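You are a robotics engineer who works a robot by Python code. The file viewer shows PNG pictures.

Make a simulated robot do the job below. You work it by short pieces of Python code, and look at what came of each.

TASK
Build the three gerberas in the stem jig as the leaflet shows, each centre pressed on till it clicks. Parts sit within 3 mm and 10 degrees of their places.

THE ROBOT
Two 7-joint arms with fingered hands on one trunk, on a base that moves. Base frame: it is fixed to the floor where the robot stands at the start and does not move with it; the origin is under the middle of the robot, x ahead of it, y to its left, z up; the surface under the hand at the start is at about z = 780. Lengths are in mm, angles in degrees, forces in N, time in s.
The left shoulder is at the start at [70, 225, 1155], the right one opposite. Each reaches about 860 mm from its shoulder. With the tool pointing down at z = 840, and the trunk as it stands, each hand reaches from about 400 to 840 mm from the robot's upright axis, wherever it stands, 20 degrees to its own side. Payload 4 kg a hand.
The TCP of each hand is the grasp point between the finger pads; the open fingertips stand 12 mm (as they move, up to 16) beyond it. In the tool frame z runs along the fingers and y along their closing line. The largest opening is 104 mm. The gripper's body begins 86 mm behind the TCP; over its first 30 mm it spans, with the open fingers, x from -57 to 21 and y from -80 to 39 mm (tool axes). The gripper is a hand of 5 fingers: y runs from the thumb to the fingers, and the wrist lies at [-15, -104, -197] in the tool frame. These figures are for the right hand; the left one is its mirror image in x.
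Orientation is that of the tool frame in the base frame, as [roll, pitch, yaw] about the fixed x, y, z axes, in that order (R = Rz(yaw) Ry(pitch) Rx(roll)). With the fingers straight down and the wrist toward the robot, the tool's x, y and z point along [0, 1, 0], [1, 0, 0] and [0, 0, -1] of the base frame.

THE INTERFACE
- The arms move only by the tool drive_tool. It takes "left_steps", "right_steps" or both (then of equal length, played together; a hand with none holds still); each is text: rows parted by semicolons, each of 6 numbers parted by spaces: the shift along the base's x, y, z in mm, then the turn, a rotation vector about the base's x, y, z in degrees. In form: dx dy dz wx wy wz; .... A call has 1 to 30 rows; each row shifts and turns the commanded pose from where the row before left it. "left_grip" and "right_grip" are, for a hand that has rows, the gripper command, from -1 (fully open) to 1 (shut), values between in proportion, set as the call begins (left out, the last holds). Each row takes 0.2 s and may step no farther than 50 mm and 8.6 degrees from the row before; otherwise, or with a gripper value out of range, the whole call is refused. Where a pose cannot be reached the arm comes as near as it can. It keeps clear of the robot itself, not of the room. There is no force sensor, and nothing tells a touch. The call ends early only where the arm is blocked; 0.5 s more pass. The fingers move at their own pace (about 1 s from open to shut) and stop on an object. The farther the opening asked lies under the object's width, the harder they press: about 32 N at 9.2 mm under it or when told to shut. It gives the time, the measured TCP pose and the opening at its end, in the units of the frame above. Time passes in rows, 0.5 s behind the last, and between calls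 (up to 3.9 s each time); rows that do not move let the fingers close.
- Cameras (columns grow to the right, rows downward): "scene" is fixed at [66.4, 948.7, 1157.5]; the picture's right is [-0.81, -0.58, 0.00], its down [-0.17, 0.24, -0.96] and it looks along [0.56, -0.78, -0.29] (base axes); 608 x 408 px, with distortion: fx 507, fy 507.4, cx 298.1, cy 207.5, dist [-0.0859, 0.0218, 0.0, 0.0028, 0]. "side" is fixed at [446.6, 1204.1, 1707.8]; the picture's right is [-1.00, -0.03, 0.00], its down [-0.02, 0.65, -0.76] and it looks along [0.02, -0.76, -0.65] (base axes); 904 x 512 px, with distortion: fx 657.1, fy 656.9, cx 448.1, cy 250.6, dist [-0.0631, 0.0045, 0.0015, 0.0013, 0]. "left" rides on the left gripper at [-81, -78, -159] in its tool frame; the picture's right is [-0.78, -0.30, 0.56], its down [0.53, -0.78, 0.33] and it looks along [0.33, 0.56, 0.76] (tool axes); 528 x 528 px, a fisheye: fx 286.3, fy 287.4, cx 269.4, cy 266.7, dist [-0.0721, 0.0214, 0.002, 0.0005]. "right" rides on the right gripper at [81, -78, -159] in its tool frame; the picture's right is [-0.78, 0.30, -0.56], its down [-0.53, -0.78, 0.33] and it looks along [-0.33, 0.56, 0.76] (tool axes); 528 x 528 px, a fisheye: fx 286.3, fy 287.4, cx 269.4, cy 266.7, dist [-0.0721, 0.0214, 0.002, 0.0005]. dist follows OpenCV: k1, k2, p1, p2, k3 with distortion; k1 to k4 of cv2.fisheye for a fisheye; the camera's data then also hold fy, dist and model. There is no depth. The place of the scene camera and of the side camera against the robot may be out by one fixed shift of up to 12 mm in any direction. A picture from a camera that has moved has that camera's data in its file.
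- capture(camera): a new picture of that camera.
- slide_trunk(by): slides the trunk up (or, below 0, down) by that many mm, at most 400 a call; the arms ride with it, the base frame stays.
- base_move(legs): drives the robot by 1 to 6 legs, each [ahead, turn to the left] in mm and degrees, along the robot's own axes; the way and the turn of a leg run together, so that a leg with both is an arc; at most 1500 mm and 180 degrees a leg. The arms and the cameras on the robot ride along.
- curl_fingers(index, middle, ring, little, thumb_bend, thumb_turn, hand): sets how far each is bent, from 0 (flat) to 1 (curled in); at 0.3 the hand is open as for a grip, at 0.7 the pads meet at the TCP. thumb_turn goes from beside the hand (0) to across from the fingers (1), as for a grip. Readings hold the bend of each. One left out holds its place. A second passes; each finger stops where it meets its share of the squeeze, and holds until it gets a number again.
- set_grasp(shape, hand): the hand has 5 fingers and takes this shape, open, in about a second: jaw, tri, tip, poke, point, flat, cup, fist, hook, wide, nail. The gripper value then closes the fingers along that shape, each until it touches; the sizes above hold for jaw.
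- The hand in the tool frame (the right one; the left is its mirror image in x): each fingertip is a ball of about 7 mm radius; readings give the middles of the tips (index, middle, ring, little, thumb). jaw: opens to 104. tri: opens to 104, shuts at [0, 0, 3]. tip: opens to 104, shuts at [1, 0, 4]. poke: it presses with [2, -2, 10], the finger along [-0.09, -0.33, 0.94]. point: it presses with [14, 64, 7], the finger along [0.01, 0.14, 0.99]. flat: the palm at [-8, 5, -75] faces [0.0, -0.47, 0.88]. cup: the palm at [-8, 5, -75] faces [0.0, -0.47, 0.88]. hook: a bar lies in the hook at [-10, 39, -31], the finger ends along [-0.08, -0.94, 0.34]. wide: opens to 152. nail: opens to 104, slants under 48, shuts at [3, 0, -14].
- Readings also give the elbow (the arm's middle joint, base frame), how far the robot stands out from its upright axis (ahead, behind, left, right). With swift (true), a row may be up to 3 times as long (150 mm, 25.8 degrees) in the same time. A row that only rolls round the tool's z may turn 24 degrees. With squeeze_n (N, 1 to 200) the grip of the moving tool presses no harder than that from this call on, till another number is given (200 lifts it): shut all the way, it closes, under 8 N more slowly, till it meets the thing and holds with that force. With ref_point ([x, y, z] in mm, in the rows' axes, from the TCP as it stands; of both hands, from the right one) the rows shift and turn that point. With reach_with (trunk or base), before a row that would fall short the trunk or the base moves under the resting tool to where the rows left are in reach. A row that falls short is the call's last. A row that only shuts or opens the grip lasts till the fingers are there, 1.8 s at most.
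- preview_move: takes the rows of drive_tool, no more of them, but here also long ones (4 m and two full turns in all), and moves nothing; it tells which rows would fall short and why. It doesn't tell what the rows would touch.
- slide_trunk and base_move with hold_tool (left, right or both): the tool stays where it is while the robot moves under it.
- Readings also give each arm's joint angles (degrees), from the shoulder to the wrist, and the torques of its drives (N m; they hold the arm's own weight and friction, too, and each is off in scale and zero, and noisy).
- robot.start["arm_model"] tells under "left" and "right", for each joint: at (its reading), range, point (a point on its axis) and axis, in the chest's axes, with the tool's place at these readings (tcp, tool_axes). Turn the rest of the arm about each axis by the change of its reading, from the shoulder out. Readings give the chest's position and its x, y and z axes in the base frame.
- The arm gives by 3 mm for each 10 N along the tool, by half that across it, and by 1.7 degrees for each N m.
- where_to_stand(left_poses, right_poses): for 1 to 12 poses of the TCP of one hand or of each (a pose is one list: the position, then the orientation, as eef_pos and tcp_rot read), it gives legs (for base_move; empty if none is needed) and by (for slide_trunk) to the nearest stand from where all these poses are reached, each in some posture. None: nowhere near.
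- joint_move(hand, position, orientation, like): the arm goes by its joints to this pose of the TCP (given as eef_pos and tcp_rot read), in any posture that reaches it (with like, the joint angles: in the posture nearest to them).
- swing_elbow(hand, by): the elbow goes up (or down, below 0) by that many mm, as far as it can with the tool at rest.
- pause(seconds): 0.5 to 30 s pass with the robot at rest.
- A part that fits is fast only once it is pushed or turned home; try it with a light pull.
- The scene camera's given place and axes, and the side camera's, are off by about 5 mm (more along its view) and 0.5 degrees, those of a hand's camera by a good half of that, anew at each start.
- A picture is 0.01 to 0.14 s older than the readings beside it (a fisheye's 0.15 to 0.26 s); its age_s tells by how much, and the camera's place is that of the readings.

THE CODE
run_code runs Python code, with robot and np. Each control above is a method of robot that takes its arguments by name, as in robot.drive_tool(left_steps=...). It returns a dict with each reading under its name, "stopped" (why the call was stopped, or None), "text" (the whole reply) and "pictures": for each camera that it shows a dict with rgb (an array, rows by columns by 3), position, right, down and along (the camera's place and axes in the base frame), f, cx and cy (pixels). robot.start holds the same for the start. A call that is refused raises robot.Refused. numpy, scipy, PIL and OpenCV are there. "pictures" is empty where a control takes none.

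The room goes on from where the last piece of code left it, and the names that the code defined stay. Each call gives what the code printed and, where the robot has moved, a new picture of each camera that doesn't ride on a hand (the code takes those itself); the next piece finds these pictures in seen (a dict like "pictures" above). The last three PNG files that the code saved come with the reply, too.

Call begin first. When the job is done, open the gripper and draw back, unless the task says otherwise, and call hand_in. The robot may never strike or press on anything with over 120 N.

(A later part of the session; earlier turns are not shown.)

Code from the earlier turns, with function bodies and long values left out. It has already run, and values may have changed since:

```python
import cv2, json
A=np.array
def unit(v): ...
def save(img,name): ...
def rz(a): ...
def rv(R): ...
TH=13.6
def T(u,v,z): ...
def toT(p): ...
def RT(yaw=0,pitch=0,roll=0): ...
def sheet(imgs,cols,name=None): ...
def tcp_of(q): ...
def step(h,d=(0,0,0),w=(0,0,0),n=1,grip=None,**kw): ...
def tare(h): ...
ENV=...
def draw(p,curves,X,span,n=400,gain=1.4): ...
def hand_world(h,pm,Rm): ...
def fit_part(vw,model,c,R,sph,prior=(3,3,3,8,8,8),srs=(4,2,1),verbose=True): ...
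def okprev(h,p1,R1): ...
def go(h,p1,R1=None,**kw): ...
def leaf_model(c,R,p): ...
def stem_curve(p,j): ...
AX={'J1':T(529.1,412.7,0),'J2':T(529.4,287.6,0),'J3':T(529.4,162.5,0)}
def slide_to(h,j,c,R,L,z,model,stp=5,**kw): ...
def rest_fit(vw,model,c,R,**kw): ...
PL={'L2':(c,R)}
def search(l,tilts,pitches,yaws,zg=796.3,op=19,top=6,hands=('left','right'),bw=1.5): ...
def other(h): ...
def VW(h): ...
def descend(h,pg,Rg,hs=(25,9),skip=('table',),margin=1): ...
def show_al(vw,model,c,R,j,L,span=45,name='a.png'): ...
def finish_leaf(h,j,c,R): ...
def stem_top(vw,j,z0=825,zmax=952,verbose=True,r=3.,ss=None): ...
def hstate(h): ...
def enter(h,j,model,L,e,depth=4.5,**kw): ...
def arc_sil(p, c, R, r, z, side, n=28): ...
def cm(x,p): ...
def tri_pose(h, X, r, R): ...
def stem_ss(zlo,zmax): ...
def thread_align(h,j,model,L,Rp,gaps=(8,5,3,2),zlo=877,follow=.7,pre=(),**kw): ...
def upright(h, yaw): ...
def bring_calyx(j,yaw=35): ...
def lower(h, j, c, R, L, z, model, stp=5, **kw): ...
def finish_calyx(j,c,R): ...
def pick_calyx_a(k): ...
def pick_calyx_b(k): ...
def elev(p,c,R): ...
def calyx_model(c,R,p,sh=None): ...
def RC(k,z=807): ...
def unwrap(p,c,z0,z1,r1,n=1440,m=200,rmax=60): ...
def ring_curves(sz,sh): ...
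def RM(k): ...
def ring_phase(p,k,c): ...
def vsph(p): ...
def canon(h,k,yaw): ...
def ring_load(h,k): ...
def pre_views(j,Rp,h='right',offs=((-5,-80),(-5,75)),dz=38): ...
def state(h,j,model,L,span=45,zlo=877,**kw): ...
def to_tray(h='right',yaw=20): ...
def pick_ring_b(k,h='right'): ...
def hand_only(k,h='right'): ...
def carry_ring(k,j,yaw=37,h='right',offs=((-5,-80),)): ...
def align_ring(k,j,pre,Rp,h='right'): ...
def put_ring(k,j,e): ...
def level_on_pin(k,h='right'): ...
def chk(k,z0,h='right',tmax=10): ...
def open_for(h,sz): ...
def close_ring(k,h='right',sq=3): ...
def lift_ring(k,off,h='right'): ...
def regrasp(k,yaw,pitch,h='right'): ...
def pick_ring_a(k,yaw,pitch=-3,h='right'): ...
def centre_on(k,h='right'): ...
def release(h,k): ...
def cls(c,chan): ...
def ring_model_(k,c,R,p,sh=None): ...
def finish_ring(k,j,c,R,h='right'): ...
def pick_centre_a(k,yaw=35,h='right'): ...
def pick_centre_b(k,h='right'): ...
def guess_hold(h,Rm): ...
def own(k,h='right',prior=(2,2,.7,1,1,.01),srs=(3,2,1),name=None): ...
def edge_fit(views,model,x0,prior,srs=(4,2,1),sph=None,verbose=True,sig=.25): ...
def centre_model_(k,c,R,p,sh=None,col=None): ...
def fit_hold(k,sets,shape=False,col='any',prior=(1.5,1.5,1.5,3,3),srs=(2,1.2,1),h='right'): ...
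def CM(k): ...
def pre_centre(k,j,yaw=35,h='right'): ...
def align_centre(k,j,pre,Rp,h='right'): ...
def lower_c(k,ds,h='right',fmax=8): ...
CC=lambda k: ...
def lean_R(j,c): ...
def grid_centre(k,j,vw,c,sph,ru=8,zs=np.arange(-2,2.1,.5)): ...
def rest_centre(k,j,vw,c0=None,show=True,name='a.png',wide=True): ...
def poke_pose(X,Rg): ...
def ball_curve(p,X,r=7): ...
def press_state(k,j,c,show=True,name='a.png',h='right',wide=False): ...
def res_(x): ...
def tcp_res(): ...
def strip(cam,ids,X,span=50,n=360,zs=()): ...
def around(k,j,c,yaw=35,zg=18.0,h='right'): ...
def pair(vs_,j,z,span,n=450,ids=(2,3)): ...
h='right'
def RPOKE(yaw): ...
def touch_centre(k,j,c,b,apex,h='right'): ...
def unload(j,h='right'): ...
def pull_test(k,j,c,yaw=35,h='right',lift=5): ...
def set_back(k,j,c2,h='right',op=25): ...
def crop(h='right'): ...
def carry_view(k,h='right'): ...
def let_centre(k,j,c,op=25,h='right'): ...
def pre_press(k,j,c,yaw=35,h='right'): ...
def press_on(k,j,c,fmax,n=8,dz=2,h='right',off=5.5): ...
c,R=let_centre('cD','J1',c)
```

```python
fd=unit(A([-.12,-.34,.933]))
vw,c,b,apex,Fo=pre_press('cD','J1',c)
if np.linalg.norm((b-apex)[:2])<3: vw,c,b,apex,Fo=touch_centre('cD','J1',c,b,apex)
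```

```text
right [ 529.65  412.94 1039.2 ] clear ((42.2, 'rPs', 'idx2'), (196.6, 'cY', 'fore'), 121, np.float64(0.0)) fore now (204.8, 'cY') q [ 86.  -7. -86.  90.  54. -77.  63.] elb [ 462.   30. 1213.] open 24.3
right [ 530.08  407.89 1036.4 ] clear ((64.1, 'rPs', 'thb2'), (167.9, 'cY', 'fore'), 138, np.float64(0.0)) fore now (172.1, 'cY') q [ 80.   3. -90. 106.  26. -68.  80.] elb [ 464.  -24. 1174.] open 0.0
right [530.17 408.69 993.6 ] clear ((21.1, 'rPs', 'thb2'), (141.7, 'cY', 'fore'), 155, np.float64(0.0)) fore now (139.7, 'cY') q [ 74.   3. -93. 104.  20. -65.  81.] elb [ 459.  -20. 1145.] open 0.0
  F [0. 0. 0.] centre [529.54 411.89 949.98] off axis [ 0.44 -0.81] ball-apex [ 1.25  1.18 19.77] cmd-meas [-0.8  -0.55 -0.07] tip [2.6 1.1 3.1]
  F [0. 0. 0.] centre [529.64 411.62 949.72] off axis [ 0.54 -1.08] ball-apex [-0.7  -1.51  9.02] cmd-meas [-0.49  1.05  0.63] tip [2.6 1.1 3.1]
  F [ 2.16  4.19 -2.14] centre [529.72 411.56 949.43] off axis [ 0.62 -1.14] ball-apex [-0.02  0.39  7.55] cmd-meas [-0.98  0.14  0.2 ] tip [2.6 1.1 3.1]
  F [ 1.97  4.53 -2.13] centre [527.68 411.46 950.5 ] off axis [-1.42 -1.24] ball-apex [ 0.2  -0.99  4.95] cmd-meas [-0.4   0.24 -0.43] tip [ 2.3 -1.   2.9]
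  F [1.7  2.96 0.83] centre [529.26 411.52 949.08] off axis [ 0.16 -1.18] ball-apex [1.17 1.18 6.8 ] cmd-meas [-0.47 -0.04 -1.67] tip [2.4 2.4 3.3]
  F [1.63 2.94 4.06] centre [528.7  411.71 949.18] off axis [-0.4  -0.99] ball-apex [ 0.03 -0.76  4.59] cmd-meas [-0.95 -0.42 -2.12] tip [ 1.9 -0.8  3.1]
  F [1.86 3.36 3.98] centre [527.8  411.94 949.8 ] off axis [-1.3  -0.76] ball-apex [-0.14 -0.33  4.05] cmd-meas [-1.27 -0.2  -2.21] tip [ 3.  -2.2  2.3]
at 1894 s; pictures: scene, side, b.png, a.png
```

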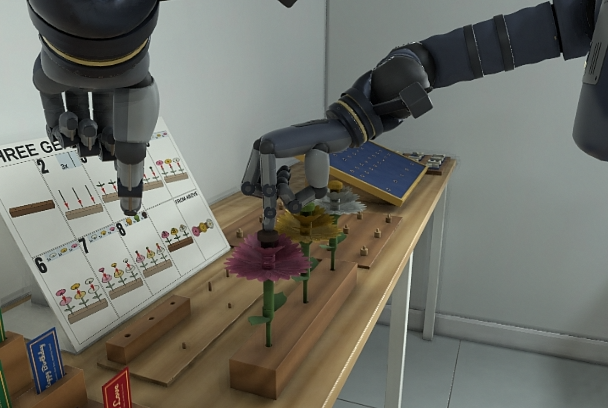

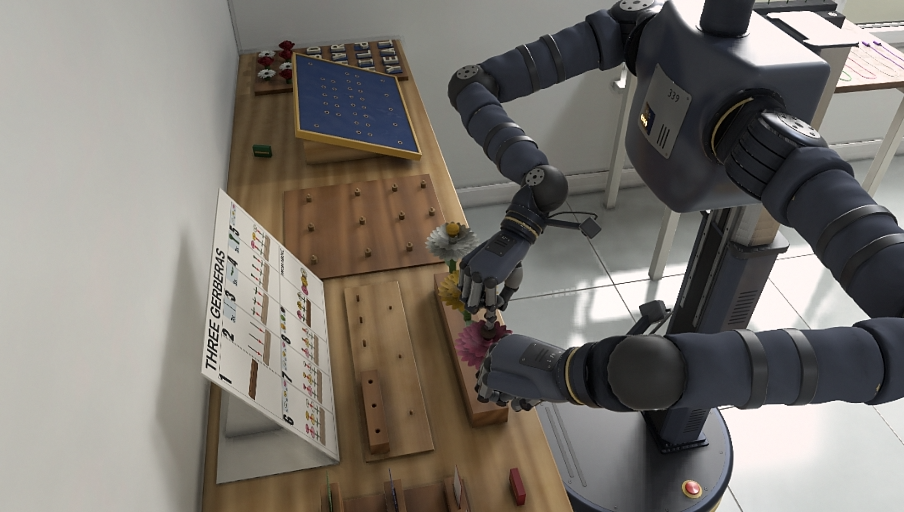

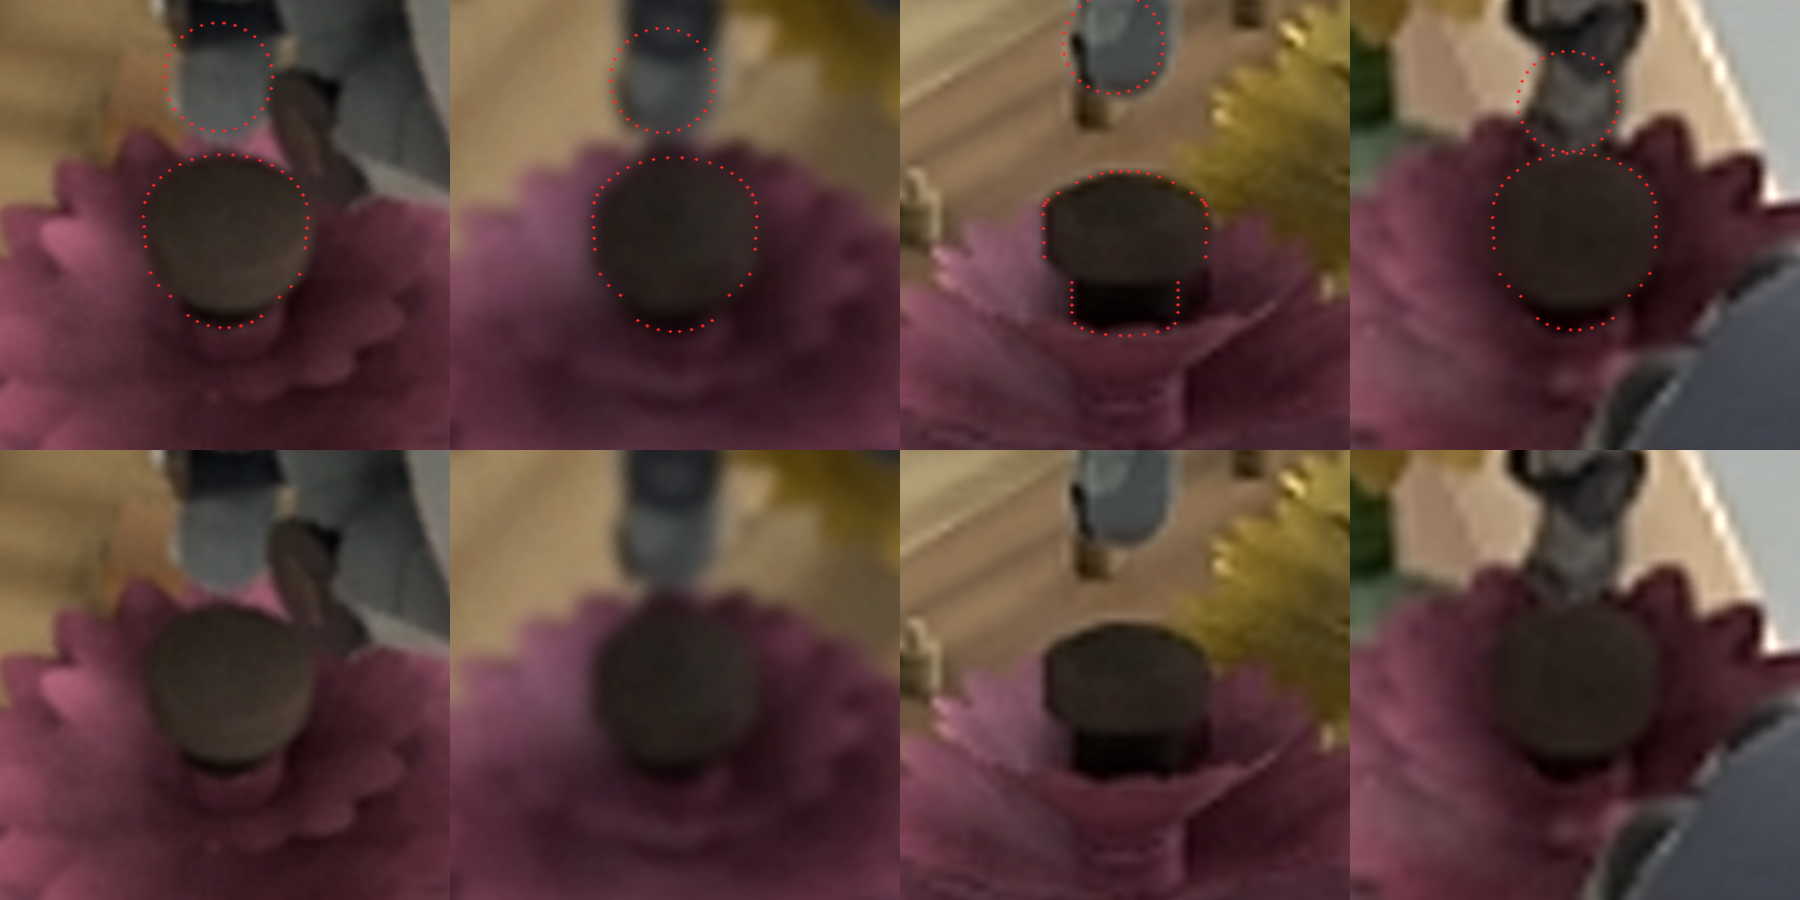

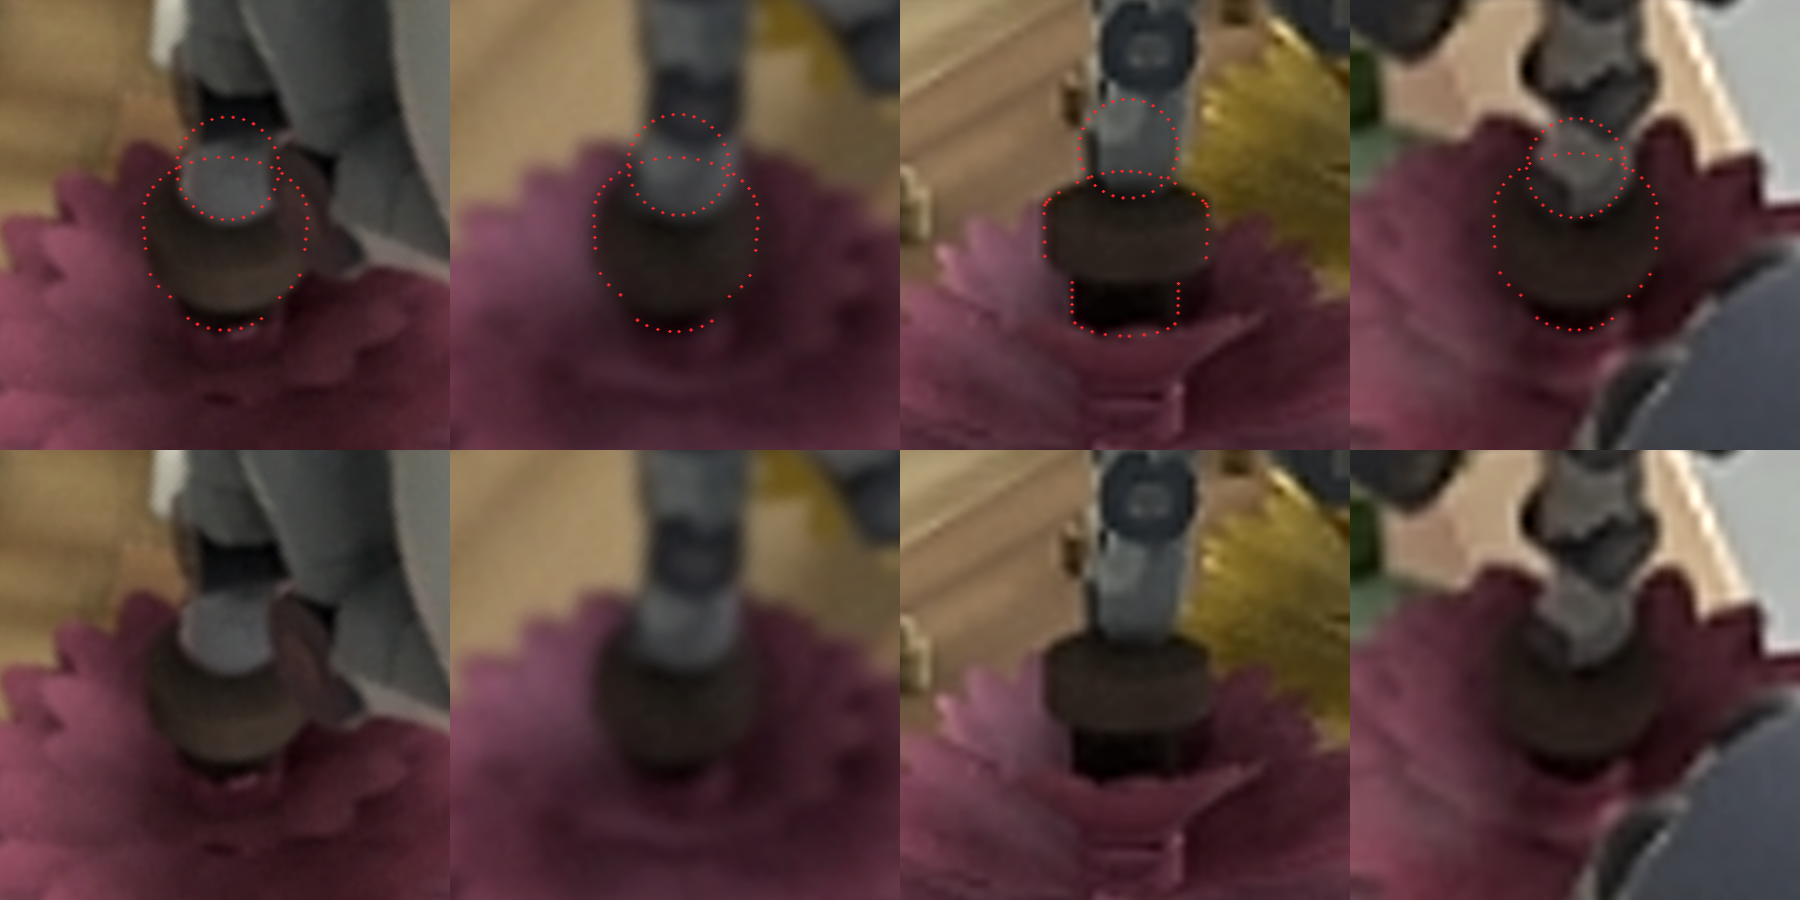

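```python
tare(h); step(h,T(.6,.4,0),n=1)
vw,c,b,apex,Fo=press_on('cD','J1',c,25.5,n=9,dz=2.3,off=4.8)
```

```text
F [0.6  1.21 2.49] centre [532.48 414.26 949.56] off axis [3.38 1.56] ball-apex [-1.07 -1.08  3.8 ] cmd-meas [ 0.03  0.15 -4.08] tip [1.6 2.9 4.1]
     ball z 974.65 None
  F [0.67 0.91 4.78] centre [532.29 414.11 949.55] off axis [3.19 1.41] ball-apex [-1.65 -0.73  3.88] cmd-meas [ 0.03  0.08 -6.27] tip [2.3 2.6 3.9]
     ball z 974.72 None
  F [1.46 2.09 8.7 ] centre [532.8  414.17 948.89] off axis [3.7  1.47] ball-apex [-1.03 -0.08  3.62] cmd-meas [-0.7  -0.23 -8.16] tip [2.4 3.2 4.7]
     ball z 973.80 None
  F [ 1.6   1.51 11.85] centre [532.6  414.53 949.53] off axis [3.5  1.83] ball-apex [-0.62  0.05  2.8 ] cmd-meas [ -0.97  -0.99 -10.25] tip [2.4 3.2 4.7]
     ball z 973.62 None
  F [ 1.3   1.11 15.09] centre [532.74 414.09 949.16] off axis [3.64 1.39] ball-apex [-1.18 -0.28  3.1 ] cmd-meas [ -0.69  -0.38 -12.45] tip [2.4 3.2 4.7]
     ball z 973.55 None
  F [ 2.06  1.63 17.84] centre [532.41 413.96 948.85] off axis [3.31 1.26] ball-apex [-1.49  0.03  3.98] cmd-meas [ -0.12  -0.77 -15.33] tip [2.4 3.2 4.7]
     ball z 974.12 None
  F [ 1.96  1.14 22.93] centre [528.65 412.95 950.43] off axis [-0.45  0.25] ball-apex [6.73 1.66 1.96] cmd-meas [ -0.69  -0.66 -16.35] tip [1.1 6.6 5. ]
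     ball z 973.70 None
at 1910 s; pictures: scene, side, a.png
```

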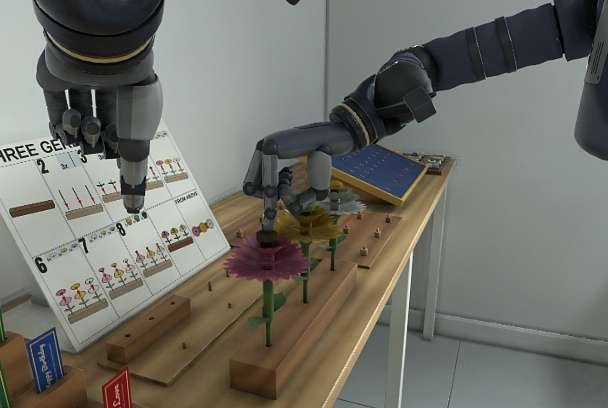

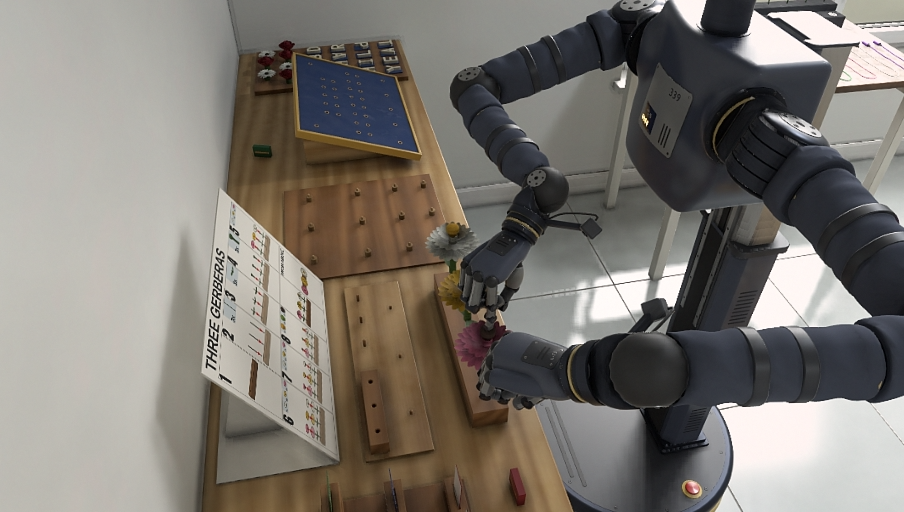

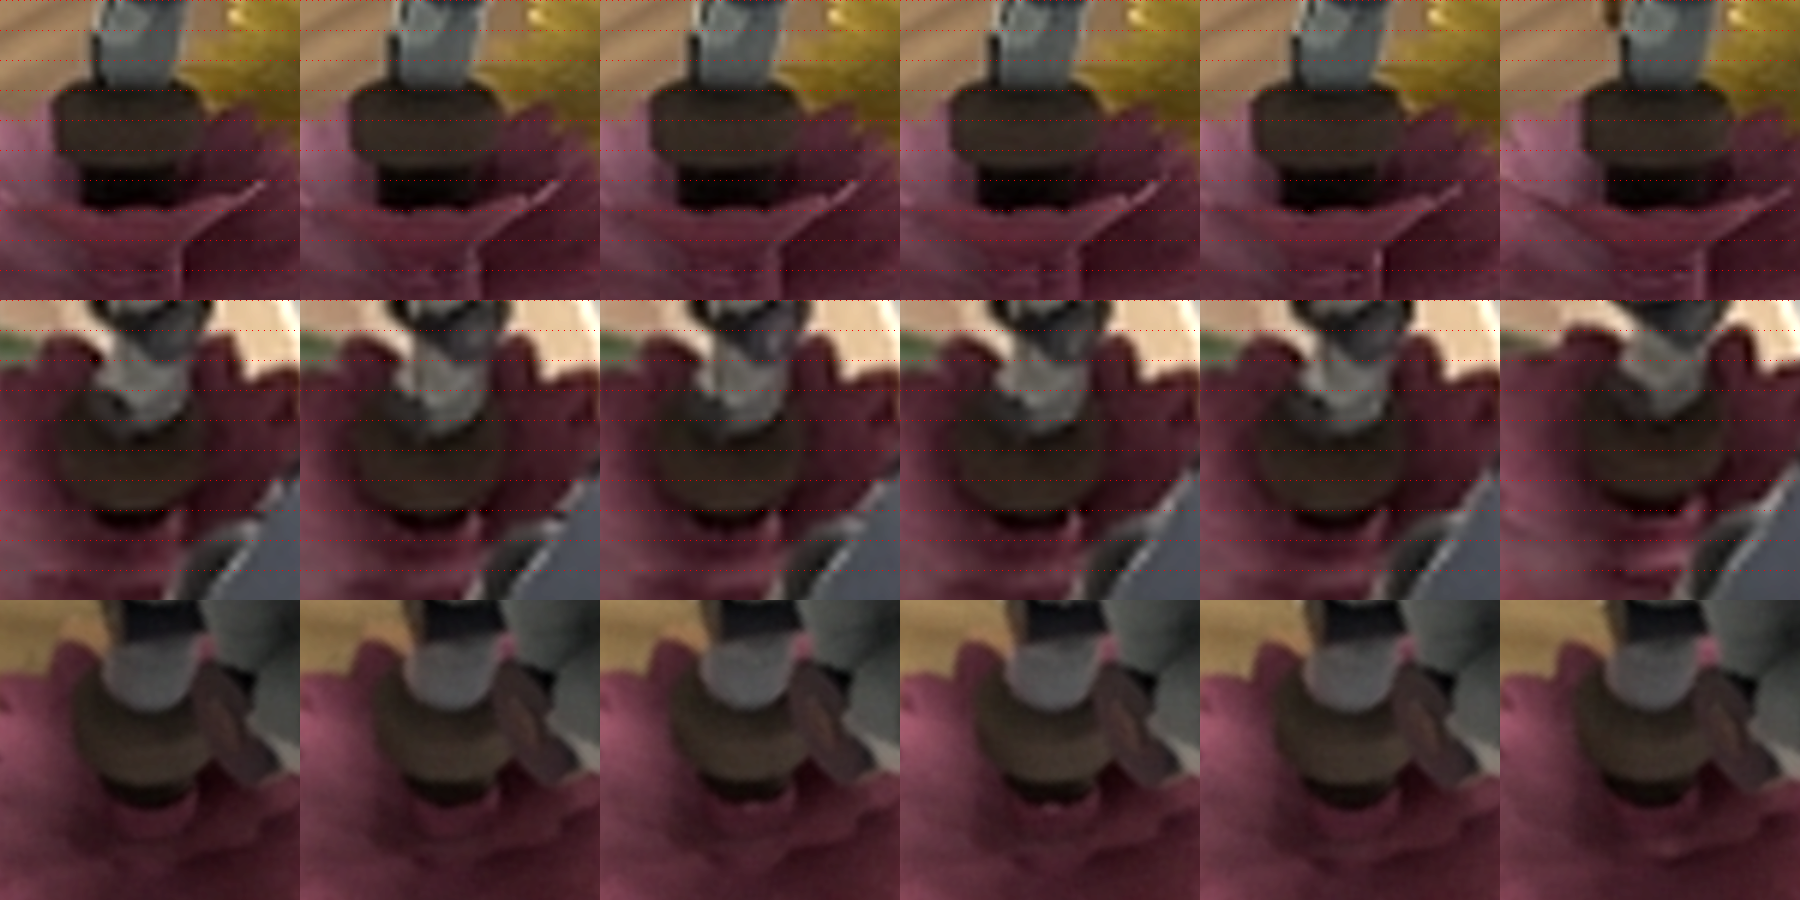

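```python
vw,c,b,apex,Fo=press_on('cD','J1',c,25.5,n=1,dz=2.6,off=4.8)
unload('J1'); vw=VW(h); c,R=rest_centre('cD','J1',vw,name='b.png')
```

```text
F [ 2.4   2.54 25.33] centre [532.29 414.14 949.98] off axis [3.19 1.44] ball-apex [ 0.67 -0.52  2.57] cmd-meas [ -1.23  -0.8  -19.13] tip [1.9 4.4 4.3]
     ball z 973.84 None
   [ 0.31 -0.73 10.89] [2.3 2.4 3.9]
   [-0.4  -0.97  1.57] [2.2 2.8 4.4]
  grid [532.62 412.36 949.8 ]
  fit right[16, 8, 6, 8] 0.26; left[12, 8, 6, 8] 0.18; scene[18, 8, 8, 10] 0.19; side[18, 5, 6, 8] 0.21; sd [0.07 0.06 0.07]
  centre cD [532.39 412.23 949.73] off axis [ 3.29 -0.47]
at 1922 s; pictures: scene, side, a.png, b.png
```

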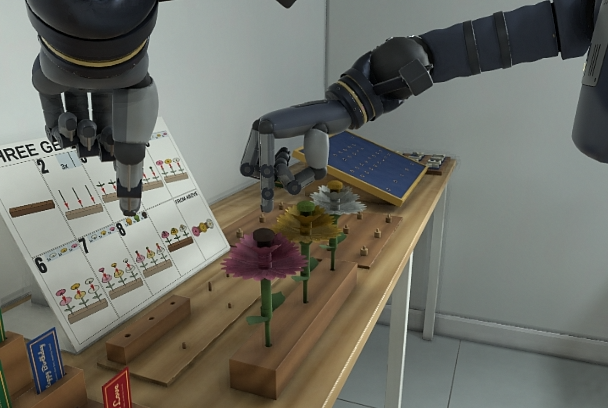

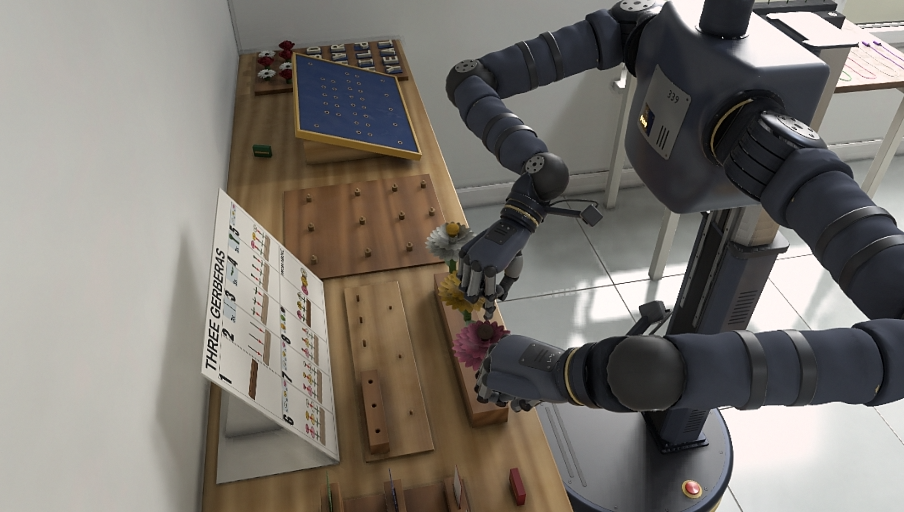

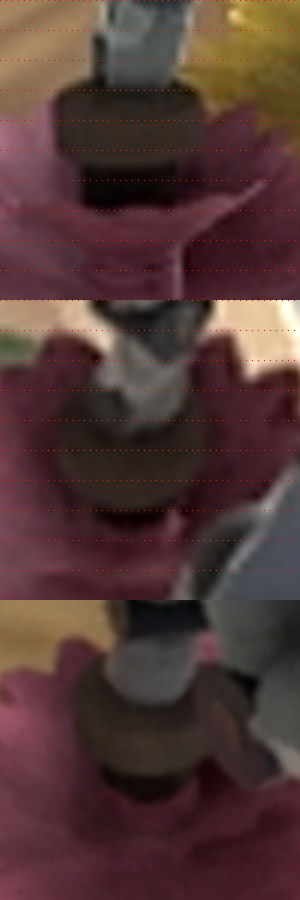

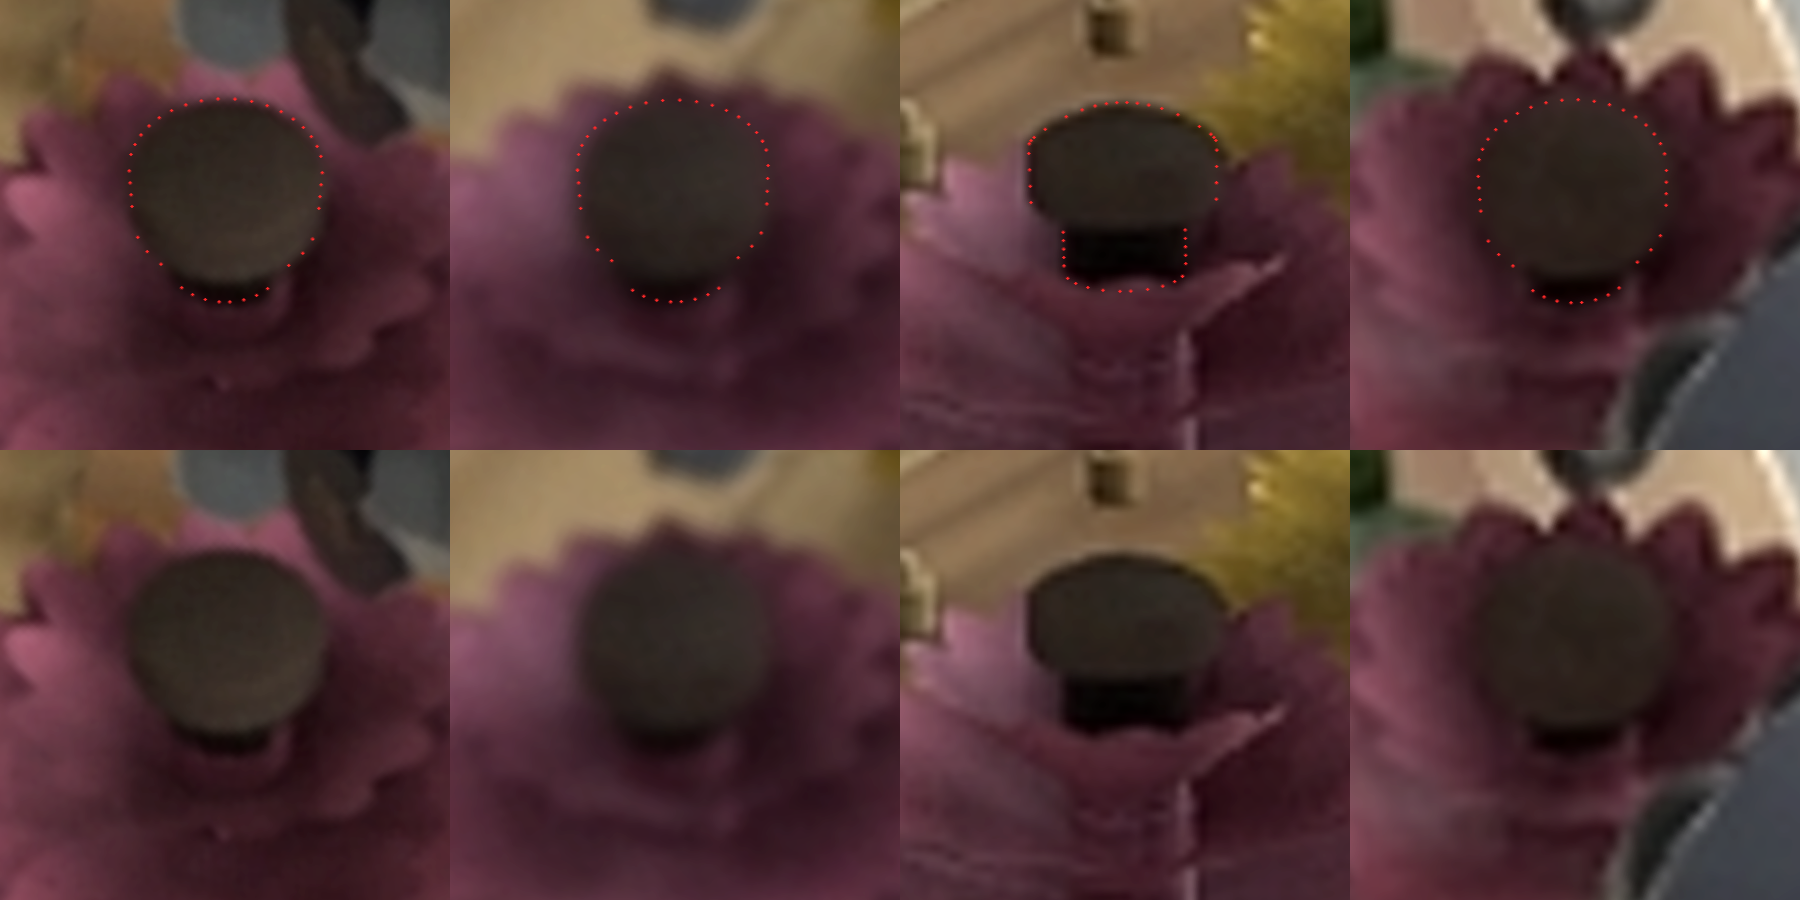

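```python
vwa,vwb,c,c2=pull_test('cD','J1',c)
```

```text
right [ 529.59  411.82 1032.7 ] clear ((35.6, 'rPs', 'thb2'), (174.9, 'cY', 'fore'), 122, np.float64(0.0)) fore now (203.4, 'cY') q [ 86.  -7. -87.  90.  53. -77.  64.] elb [ 466.   31. 1213.] open 0.0
right open 22.9 bend [0.6, 0.6, 0.95, 0.96, 0.61, 1.0] tips [[9.6, 20.0, 3.9], [-9.3, 19.7, 5.0], [-25.6, -7.4, -55.2], [-35.9, -7.2, -61.5], [-0.2, -21.5, 3.1]]
right [532.66 412.62 989.8 ] clear ((20.5, 'rPs', 'idx2'), (173.5, 'cY', 'fore'), 124, np.float64(0.0)) fore now (173.2, 'cY') q [ 82.  -6. -90.  89.  49. -73.  65.] elb [ 464.   29. 1188.] open 22.9
  above [-0.42 -0.3   5.94]
  fit right[18, 6, 3, 8] 0.20; left[11, 7, 5, 7] 0.24; scene[18, 8, 10, 10] 0.32; side[9, 4, 3, 3] 0.28; sd [0.07 0.07 0.08]
  centre cD [531.12 412.02 949.67] off axis [ 2.02 -0.68]
  force [ 0.39  0.44 -0.15] in tool [ 0.41 -1.83 19.94]
right open 13.8 bend [0.63, 0.63, 1.0, 1.0, 0.65, 1.0] tips [[8.8, 15.0, 4.5], [-9.6, 16.2, 4.3], [-25.2, -5.7, -61.6], [-37.1, -6.5, -67.8], [0.1, -16.3, 2.6]]
  grid [531.96 413.36 950.17]
  fit right[16, 4, 3, 8] 0.22; left[7, 4, 3, 8] 0.22; scene[12, 4, 10, 6] 0.32; side[10, 4, 3, 2] 0.18; sd [0.08 0.08 0.09]
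  centre cD [532.3  413.02 949.75] off axis [3.2  0.32]
[ 0.58 -0.29 19.86]
  fit right[16, 3, 3, 8] 0.19; left[8, 4, 3, 8] 0.30; scene[12, 4, 10, 8] 0.22; side[10, 4, 3, 1] 0.24; sd [0.12 0.14 0.09 0.57 0.57 0.01]
  part [529.71 412.68 949.67] rot [ 0.82  0.86 -0.03] in tool [ 0.51 -0.29 19.99]
force [-0.22 -0.5  -0.24]
  fit right[16, 4, 3, 8] 0.17; left[8, 4, 4, 8] 0.24; scene[13, 4, 10, 8] 0.27; side[10, 4, 3, 2] 0.20; sd [0.11 0.13 0.09 0.53 0.56 0.01]
  part [529.56 413.06 954.08] rot [1.52 0.65 0.02] in tool [ 0.66 -0.27 19.84]
at 1943 s; pictures: scene, side, a.png
```

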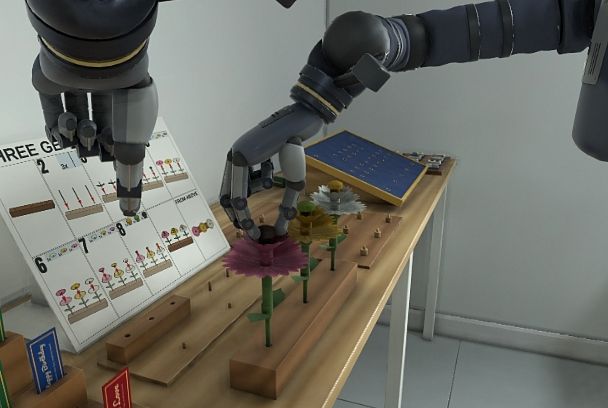

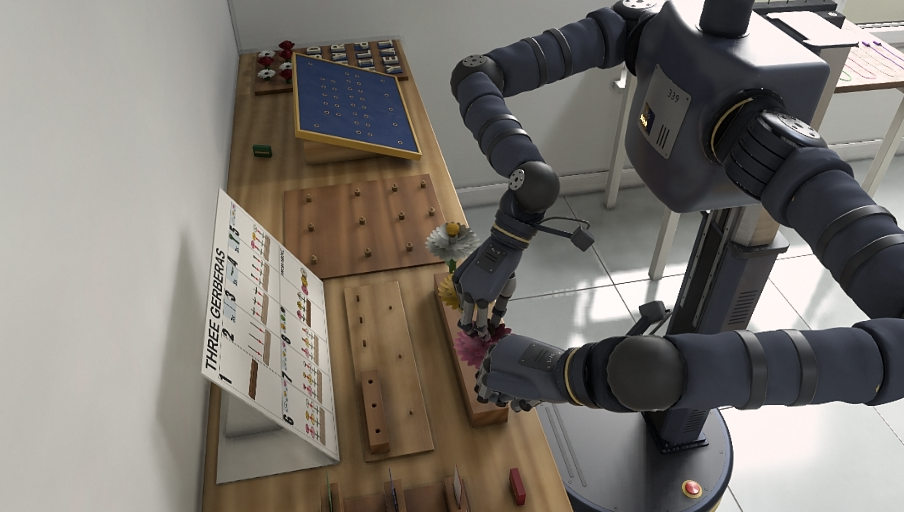

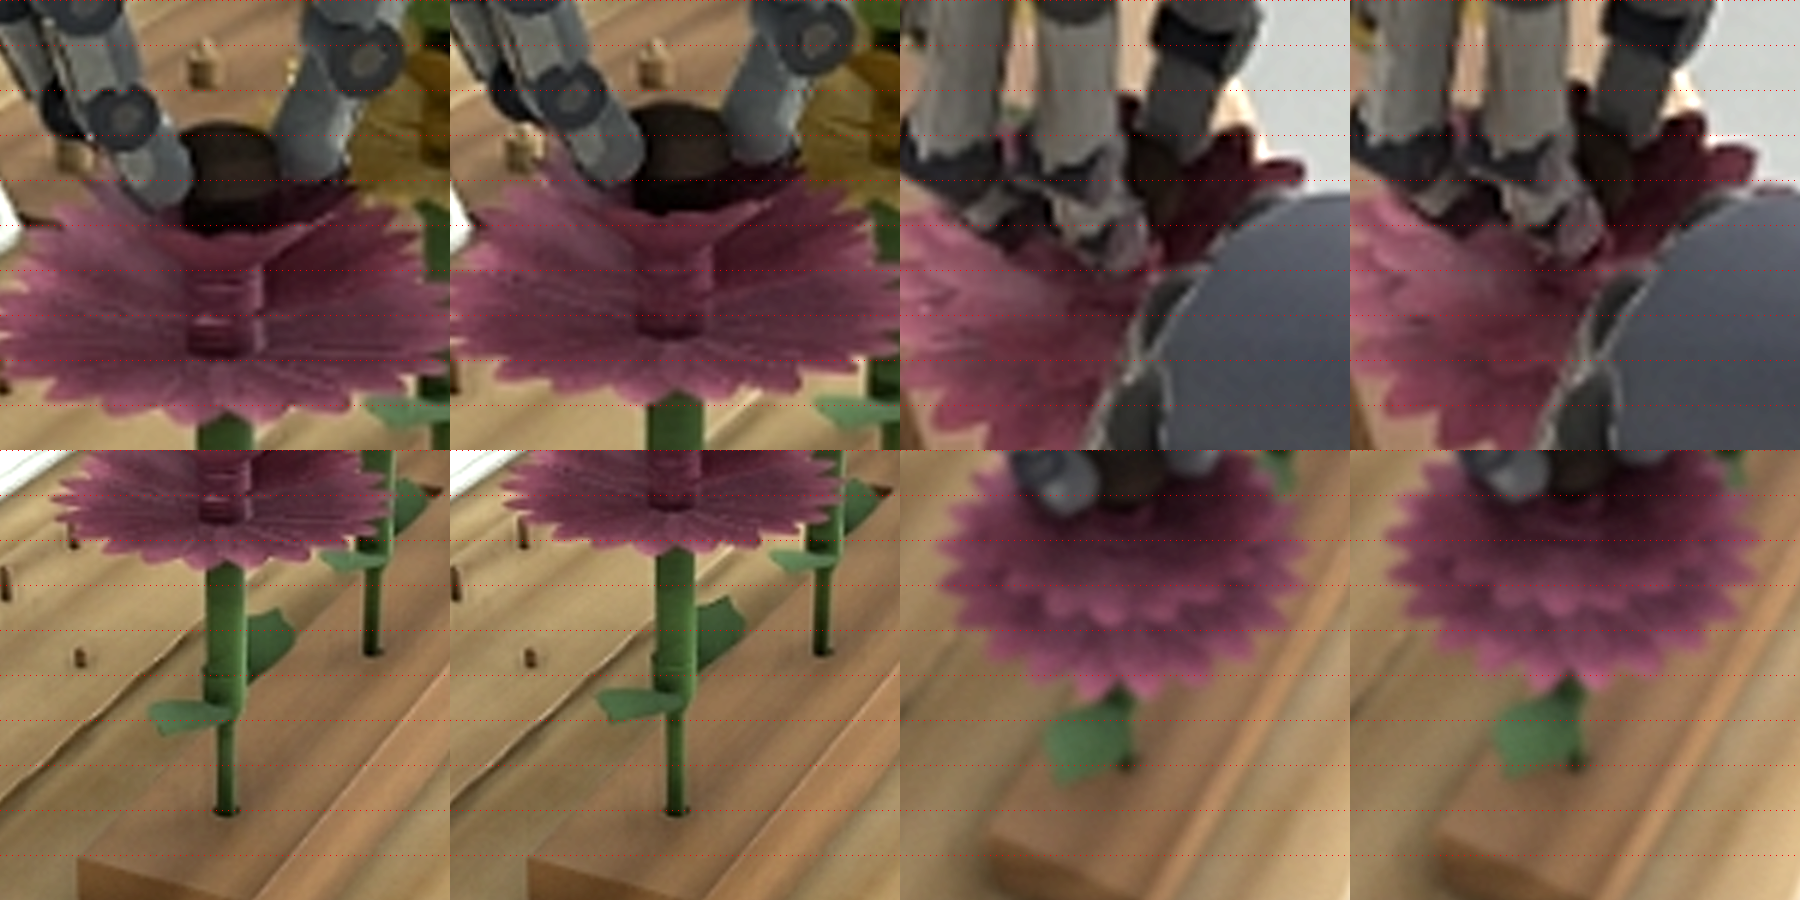

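```python
c,R=set_back('cD','J1',c2)
u_,v_,_z=toT(AX['J1']); ENV['cD']=('c',u_,v_,15,949,972)
print(PL.keys()); print({k_:(toT(v_[0]),toT(rv(v_[1]@rz(-TH)))) for k_,v_ in PL.items()})
```

```text
fit right[15, 4, 3, 8] 0.22; left[9, 5, 3, 8] 0.18; scene[12, 4, 10, 10] 0.16; side[10, 4, 3, 2] 0.14; sd [0.11 0.13 0.09 0.55 0.55 0.01]
  part [528.76 412.   949.92] rot [ 2.24  0.56 -0.03] in tool [ 0.64 -0.18 19.95]
[ 0.05  0.49 -0.54]
right open 23.4 bend [0.6, 0.6, 0.96, 0.97, 0.61, 1.0] tips [[9.0, 19.4, 4.4], [-9.8, 20.3, 4.1], [-25.4, -7.3, -56.2], [-36.4, -8.4, -63.4], [-0.6, -20.6, 2.4]]
  grid [528.04 411.15 949.92]
  fit right[17, 6, 4] 0.19; left[10, 7, 5, 8] 0.28; scene[18, 8, 9, 8] 0.15; side[10, 4, 3, 4] 0.18; sd [0.08 0.08 0.08]
  centre cD [527.86 411.37 949.94] off axis [-1.24 -1.33]
[ 0.55 -1.23 20.08]
  grid [529.32 411.01 950.44]
  fit right[18, 8, 4] 0.24; left[8, 4, 5, 8] 0.32; scene[17, 7, 9, 9] 0.20; side[10, 4, 3, 3] 0.20; sd [0.08 0.06 0.08]
  centre cD [529.32 411.13 949.95] off axis [ 0.22 -1.57]
  grid [529.32 411.13 949.95]
  fit right[18, 4, 4] 0.20; left[11, 4, 5, 8] 0.37; scene[18, 8, 10, 10] 0.20; side[9, 4, 3, 6] 0.29; sd [0.08 0.07 0.09]
  centre cD [529.36 411.13 949.92] off axis [ 0.26 -1.57]
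  grid [529.85 411.01 949.92]
  fit right[15, 7, 6] 0.33; left[10, 8, 6, 8] 0.31; scene[18, 8, 10, 10] 0.18; side[10, 8, 5, 8] 0.19; sd [0.08 0.08 0.09]
  centre cD [529.47 411.33 949.99] off axis [ 0.37 -1.37]
dict_keys(['L2', 'L3', 'L1', 'C3', 'C2', 'C1', 'Wl', 'Yl', 'Pl', 'Wm', 'Ym', 'Pm', 'Ws', 'Ys', 'Ps'])
{'L2': (array([529.22, 287.67, 871.77]), array([-0.27,  0.45,  1.45])), 'L3': (array([529.36, 162.21, 871.98]), array([ 0.1 ,  0.9 , -0.47])), 'L1': (array([529.51, 412.02, 871.82]), array([0.35, 0.43, 0.64])), 'C3': (array([528.77, 162.99, 922.01]), array([-0.14,  0.3 , -0.11])), 'C2': (array([529.84, 287.14, 921.98]), array([-0.46,  0.21, -0.  ])), 'C1': (array([528.41, 413.1 , 922.35]), array([1.14, 1.21, 0.46])), 'Wl': (array([528.85, 162.05, 931.02]), array([-0.2 , -0.06,  6.85])), 'Yl': (array([530.31, 286.63, 930.97]), array([ 0.54,  0.06, 58.5 ])), 'Pl': (array([528.67, 413.23, 931.46]), array([ 0.  ,  0.14, -8.28])), 'Wm': (array([530.89, 160.4 , 939.69]), array([ 0.55,  0.45, -9.5 ])), 'Ym': (array([529.05, 286.16, 939.92]), array([ 3.01, -1.67, -8.4 ])), 'Pm': (array([528.65, 411.16, 939.58]), array([ 0.46,  0.13, 10.88])), 'Ws': (array([527.19, 159.58, 948.33]), array([ 0.67, -1.51, 12.56])), 'Ys': (array([530.4 , 286.65, 948.5 ]), array([  1.14,   0.66, -13.2 ])), 'Ps': (array([528.87, 411.65, 948.57]), array([ -0.42,   0.35, -11.7 ]))}
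at 1957 s; pictures: scene, side, b.png
```

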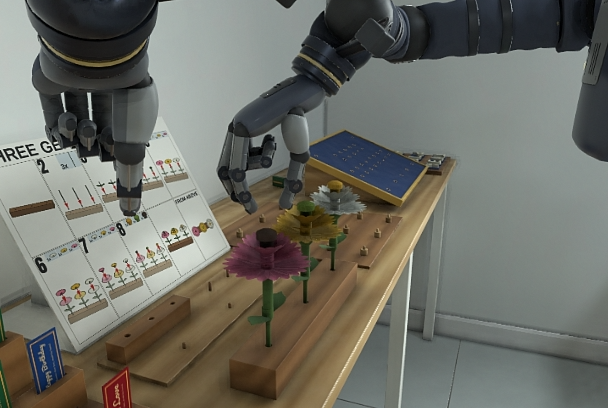

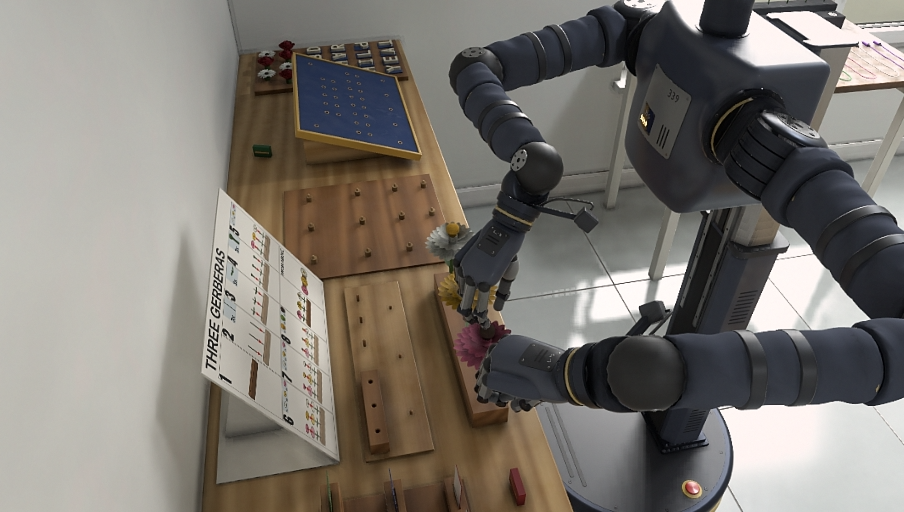

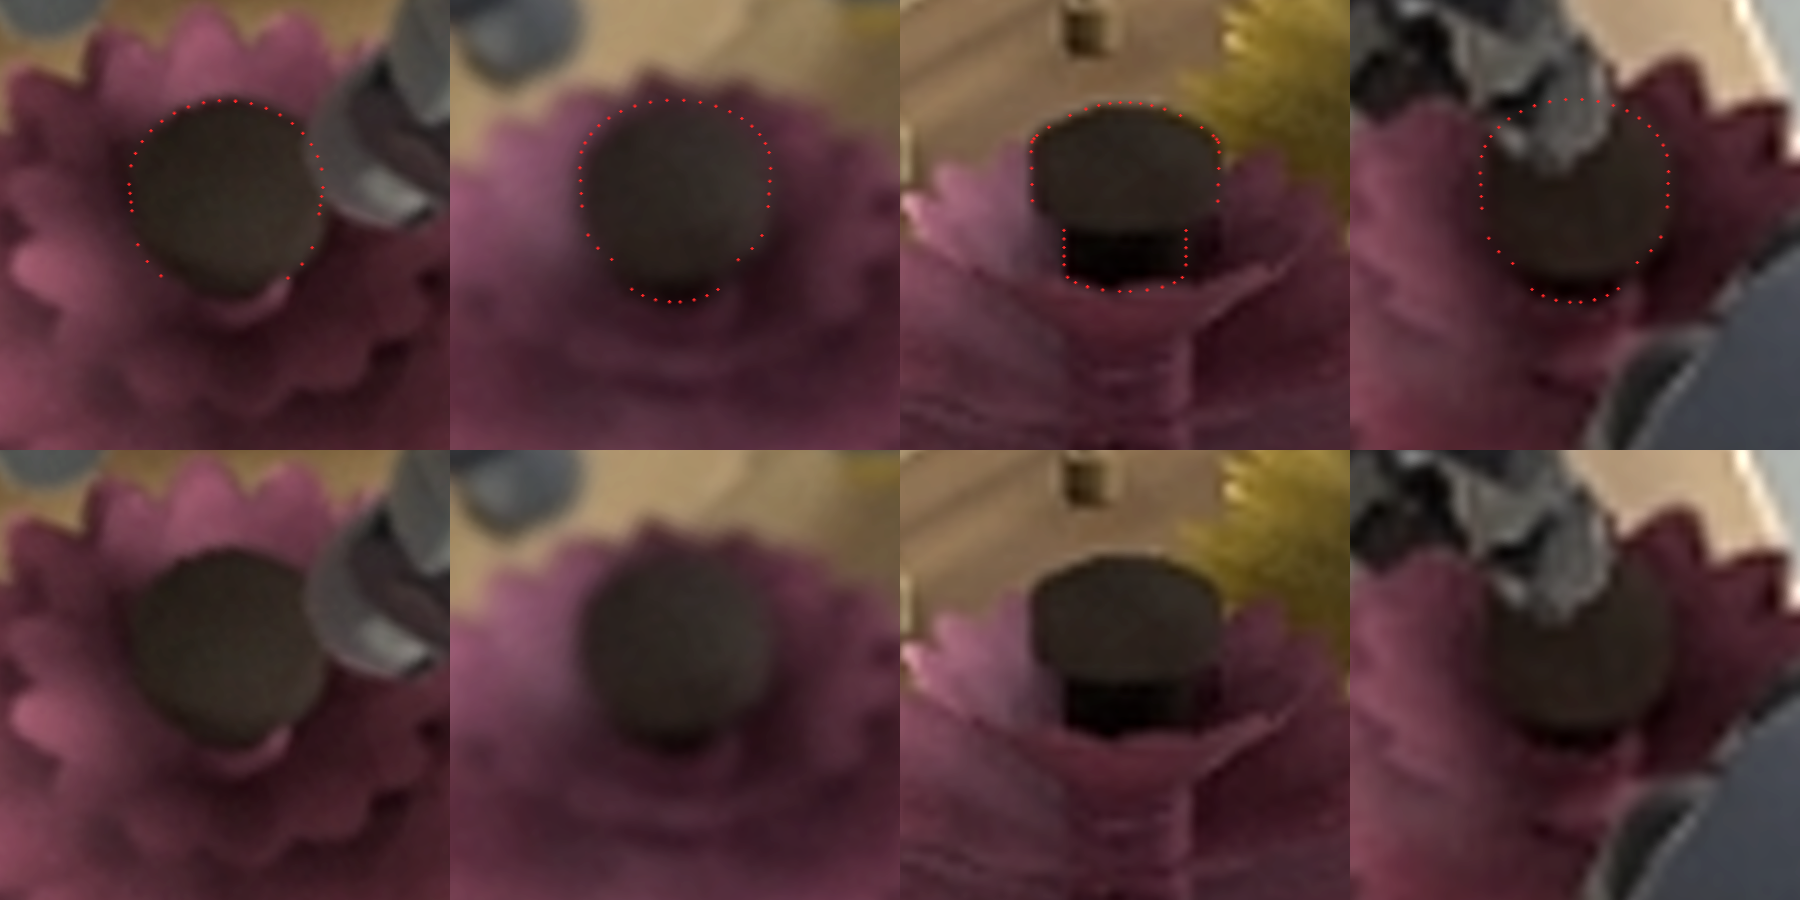

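```python
go(h,AX['J1']+[0,0,1040],RT(35),step=15,skip=('stem1',))
go(h,T(430,300,1040),RT(20),step=20)
go(h,T(420,300,960),RT(20,-25),step=15)
vw=VW(h); print([p.get('n') for p in vw],toT(vw[0]['position']))
ims=[]
for j,l in(('J1','L1'),('J2','L2'),('J3','L3')):
    c0,R0=PL[l]; best=None
    cl,Rl=fit_part([vw[0],vw[2]],leaf_model,c0,R0,hand_world(h,*tcp_of(vw[0])),prior=(1.5,1.5,1,1.5,1.5,8),srs=(4,2.5,1.5,1)); print(l,toT(cl),toT(rv(Rl@rz(-TH))))
    ims+=[draw(p,leaf_model(cl,Rl,p),cl+[0,0,5],130,450) for p in(vw[0],vw[2])]
_=sheet([ims[i] for i in(0,2,4,1,3,5)],3,'a.png'); save(cv2.resize(vw[0]['rgb'],None,fx=2,fy=2,interpolation=cv2.INTER_CUBIC),'b.png')
```

```text
right [ 529.67  413.44 1040.5 ] clear ((34.4, 'cD', 'idx2'), (206.1, 'cY', 'fore'), 122, np.float64(0.0)) fore now (209.7, 'cY') q [ 87.  -6. -87.  90.  54. -76.  64.] elb [ 468.   31. 1221.] open 23.2
right [ 430.61  299.54 1041.1 ] clear ((57.4, 'cD', 'mid2'), (213.7, 'cY', 'fore'), 153, np.float64(0.0)) fore now (230.6, 'cY') q [ 86.   4. -87. 124.  52. -98.  94.] elb [ 467.  -32. 1213.] open 23.2
right [419.74 299.7  958.5 ] clear ((42.3, 'rYl', 'mid2'), (173.4, 'cY', 'fore'), 268, np.float64(0.0)) fore now (172.1, 'cY') q [  79.   -2. -116.  130.    8. -107.  113.] elb [ 461.    1. 1164.] open 23.2
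[13, 22, None, None] [ 259.82  329.85 1071.32]
  fit right[82, 8, 0] 0.10; scene[59, 9] 0.08; sd [0.08 0.07 0.07 0.13 0.22 0.14]
L1 [529.41 411.8  871.62] [0.14 0.8  2.33]
  fit right[70, 5, 2] 0.15; scene[45, 7] 0.16; sd [0.11 0.09 0.09 0.16 0.27 0.18]
L2 [529.66 286.69 871.48] [0.01 0.72 6.3 ]
  fit right[38, 2, 0] 0.15; scene[40, 6] 0.18; sd [0.21 0.22 0.15 0.19 0.41 0.35]
L3 [529.72 160.07 871.21] [ 1.95  1.17 -1.55]
at 1963 s; pictures: scene, side, a.png, b.png
```

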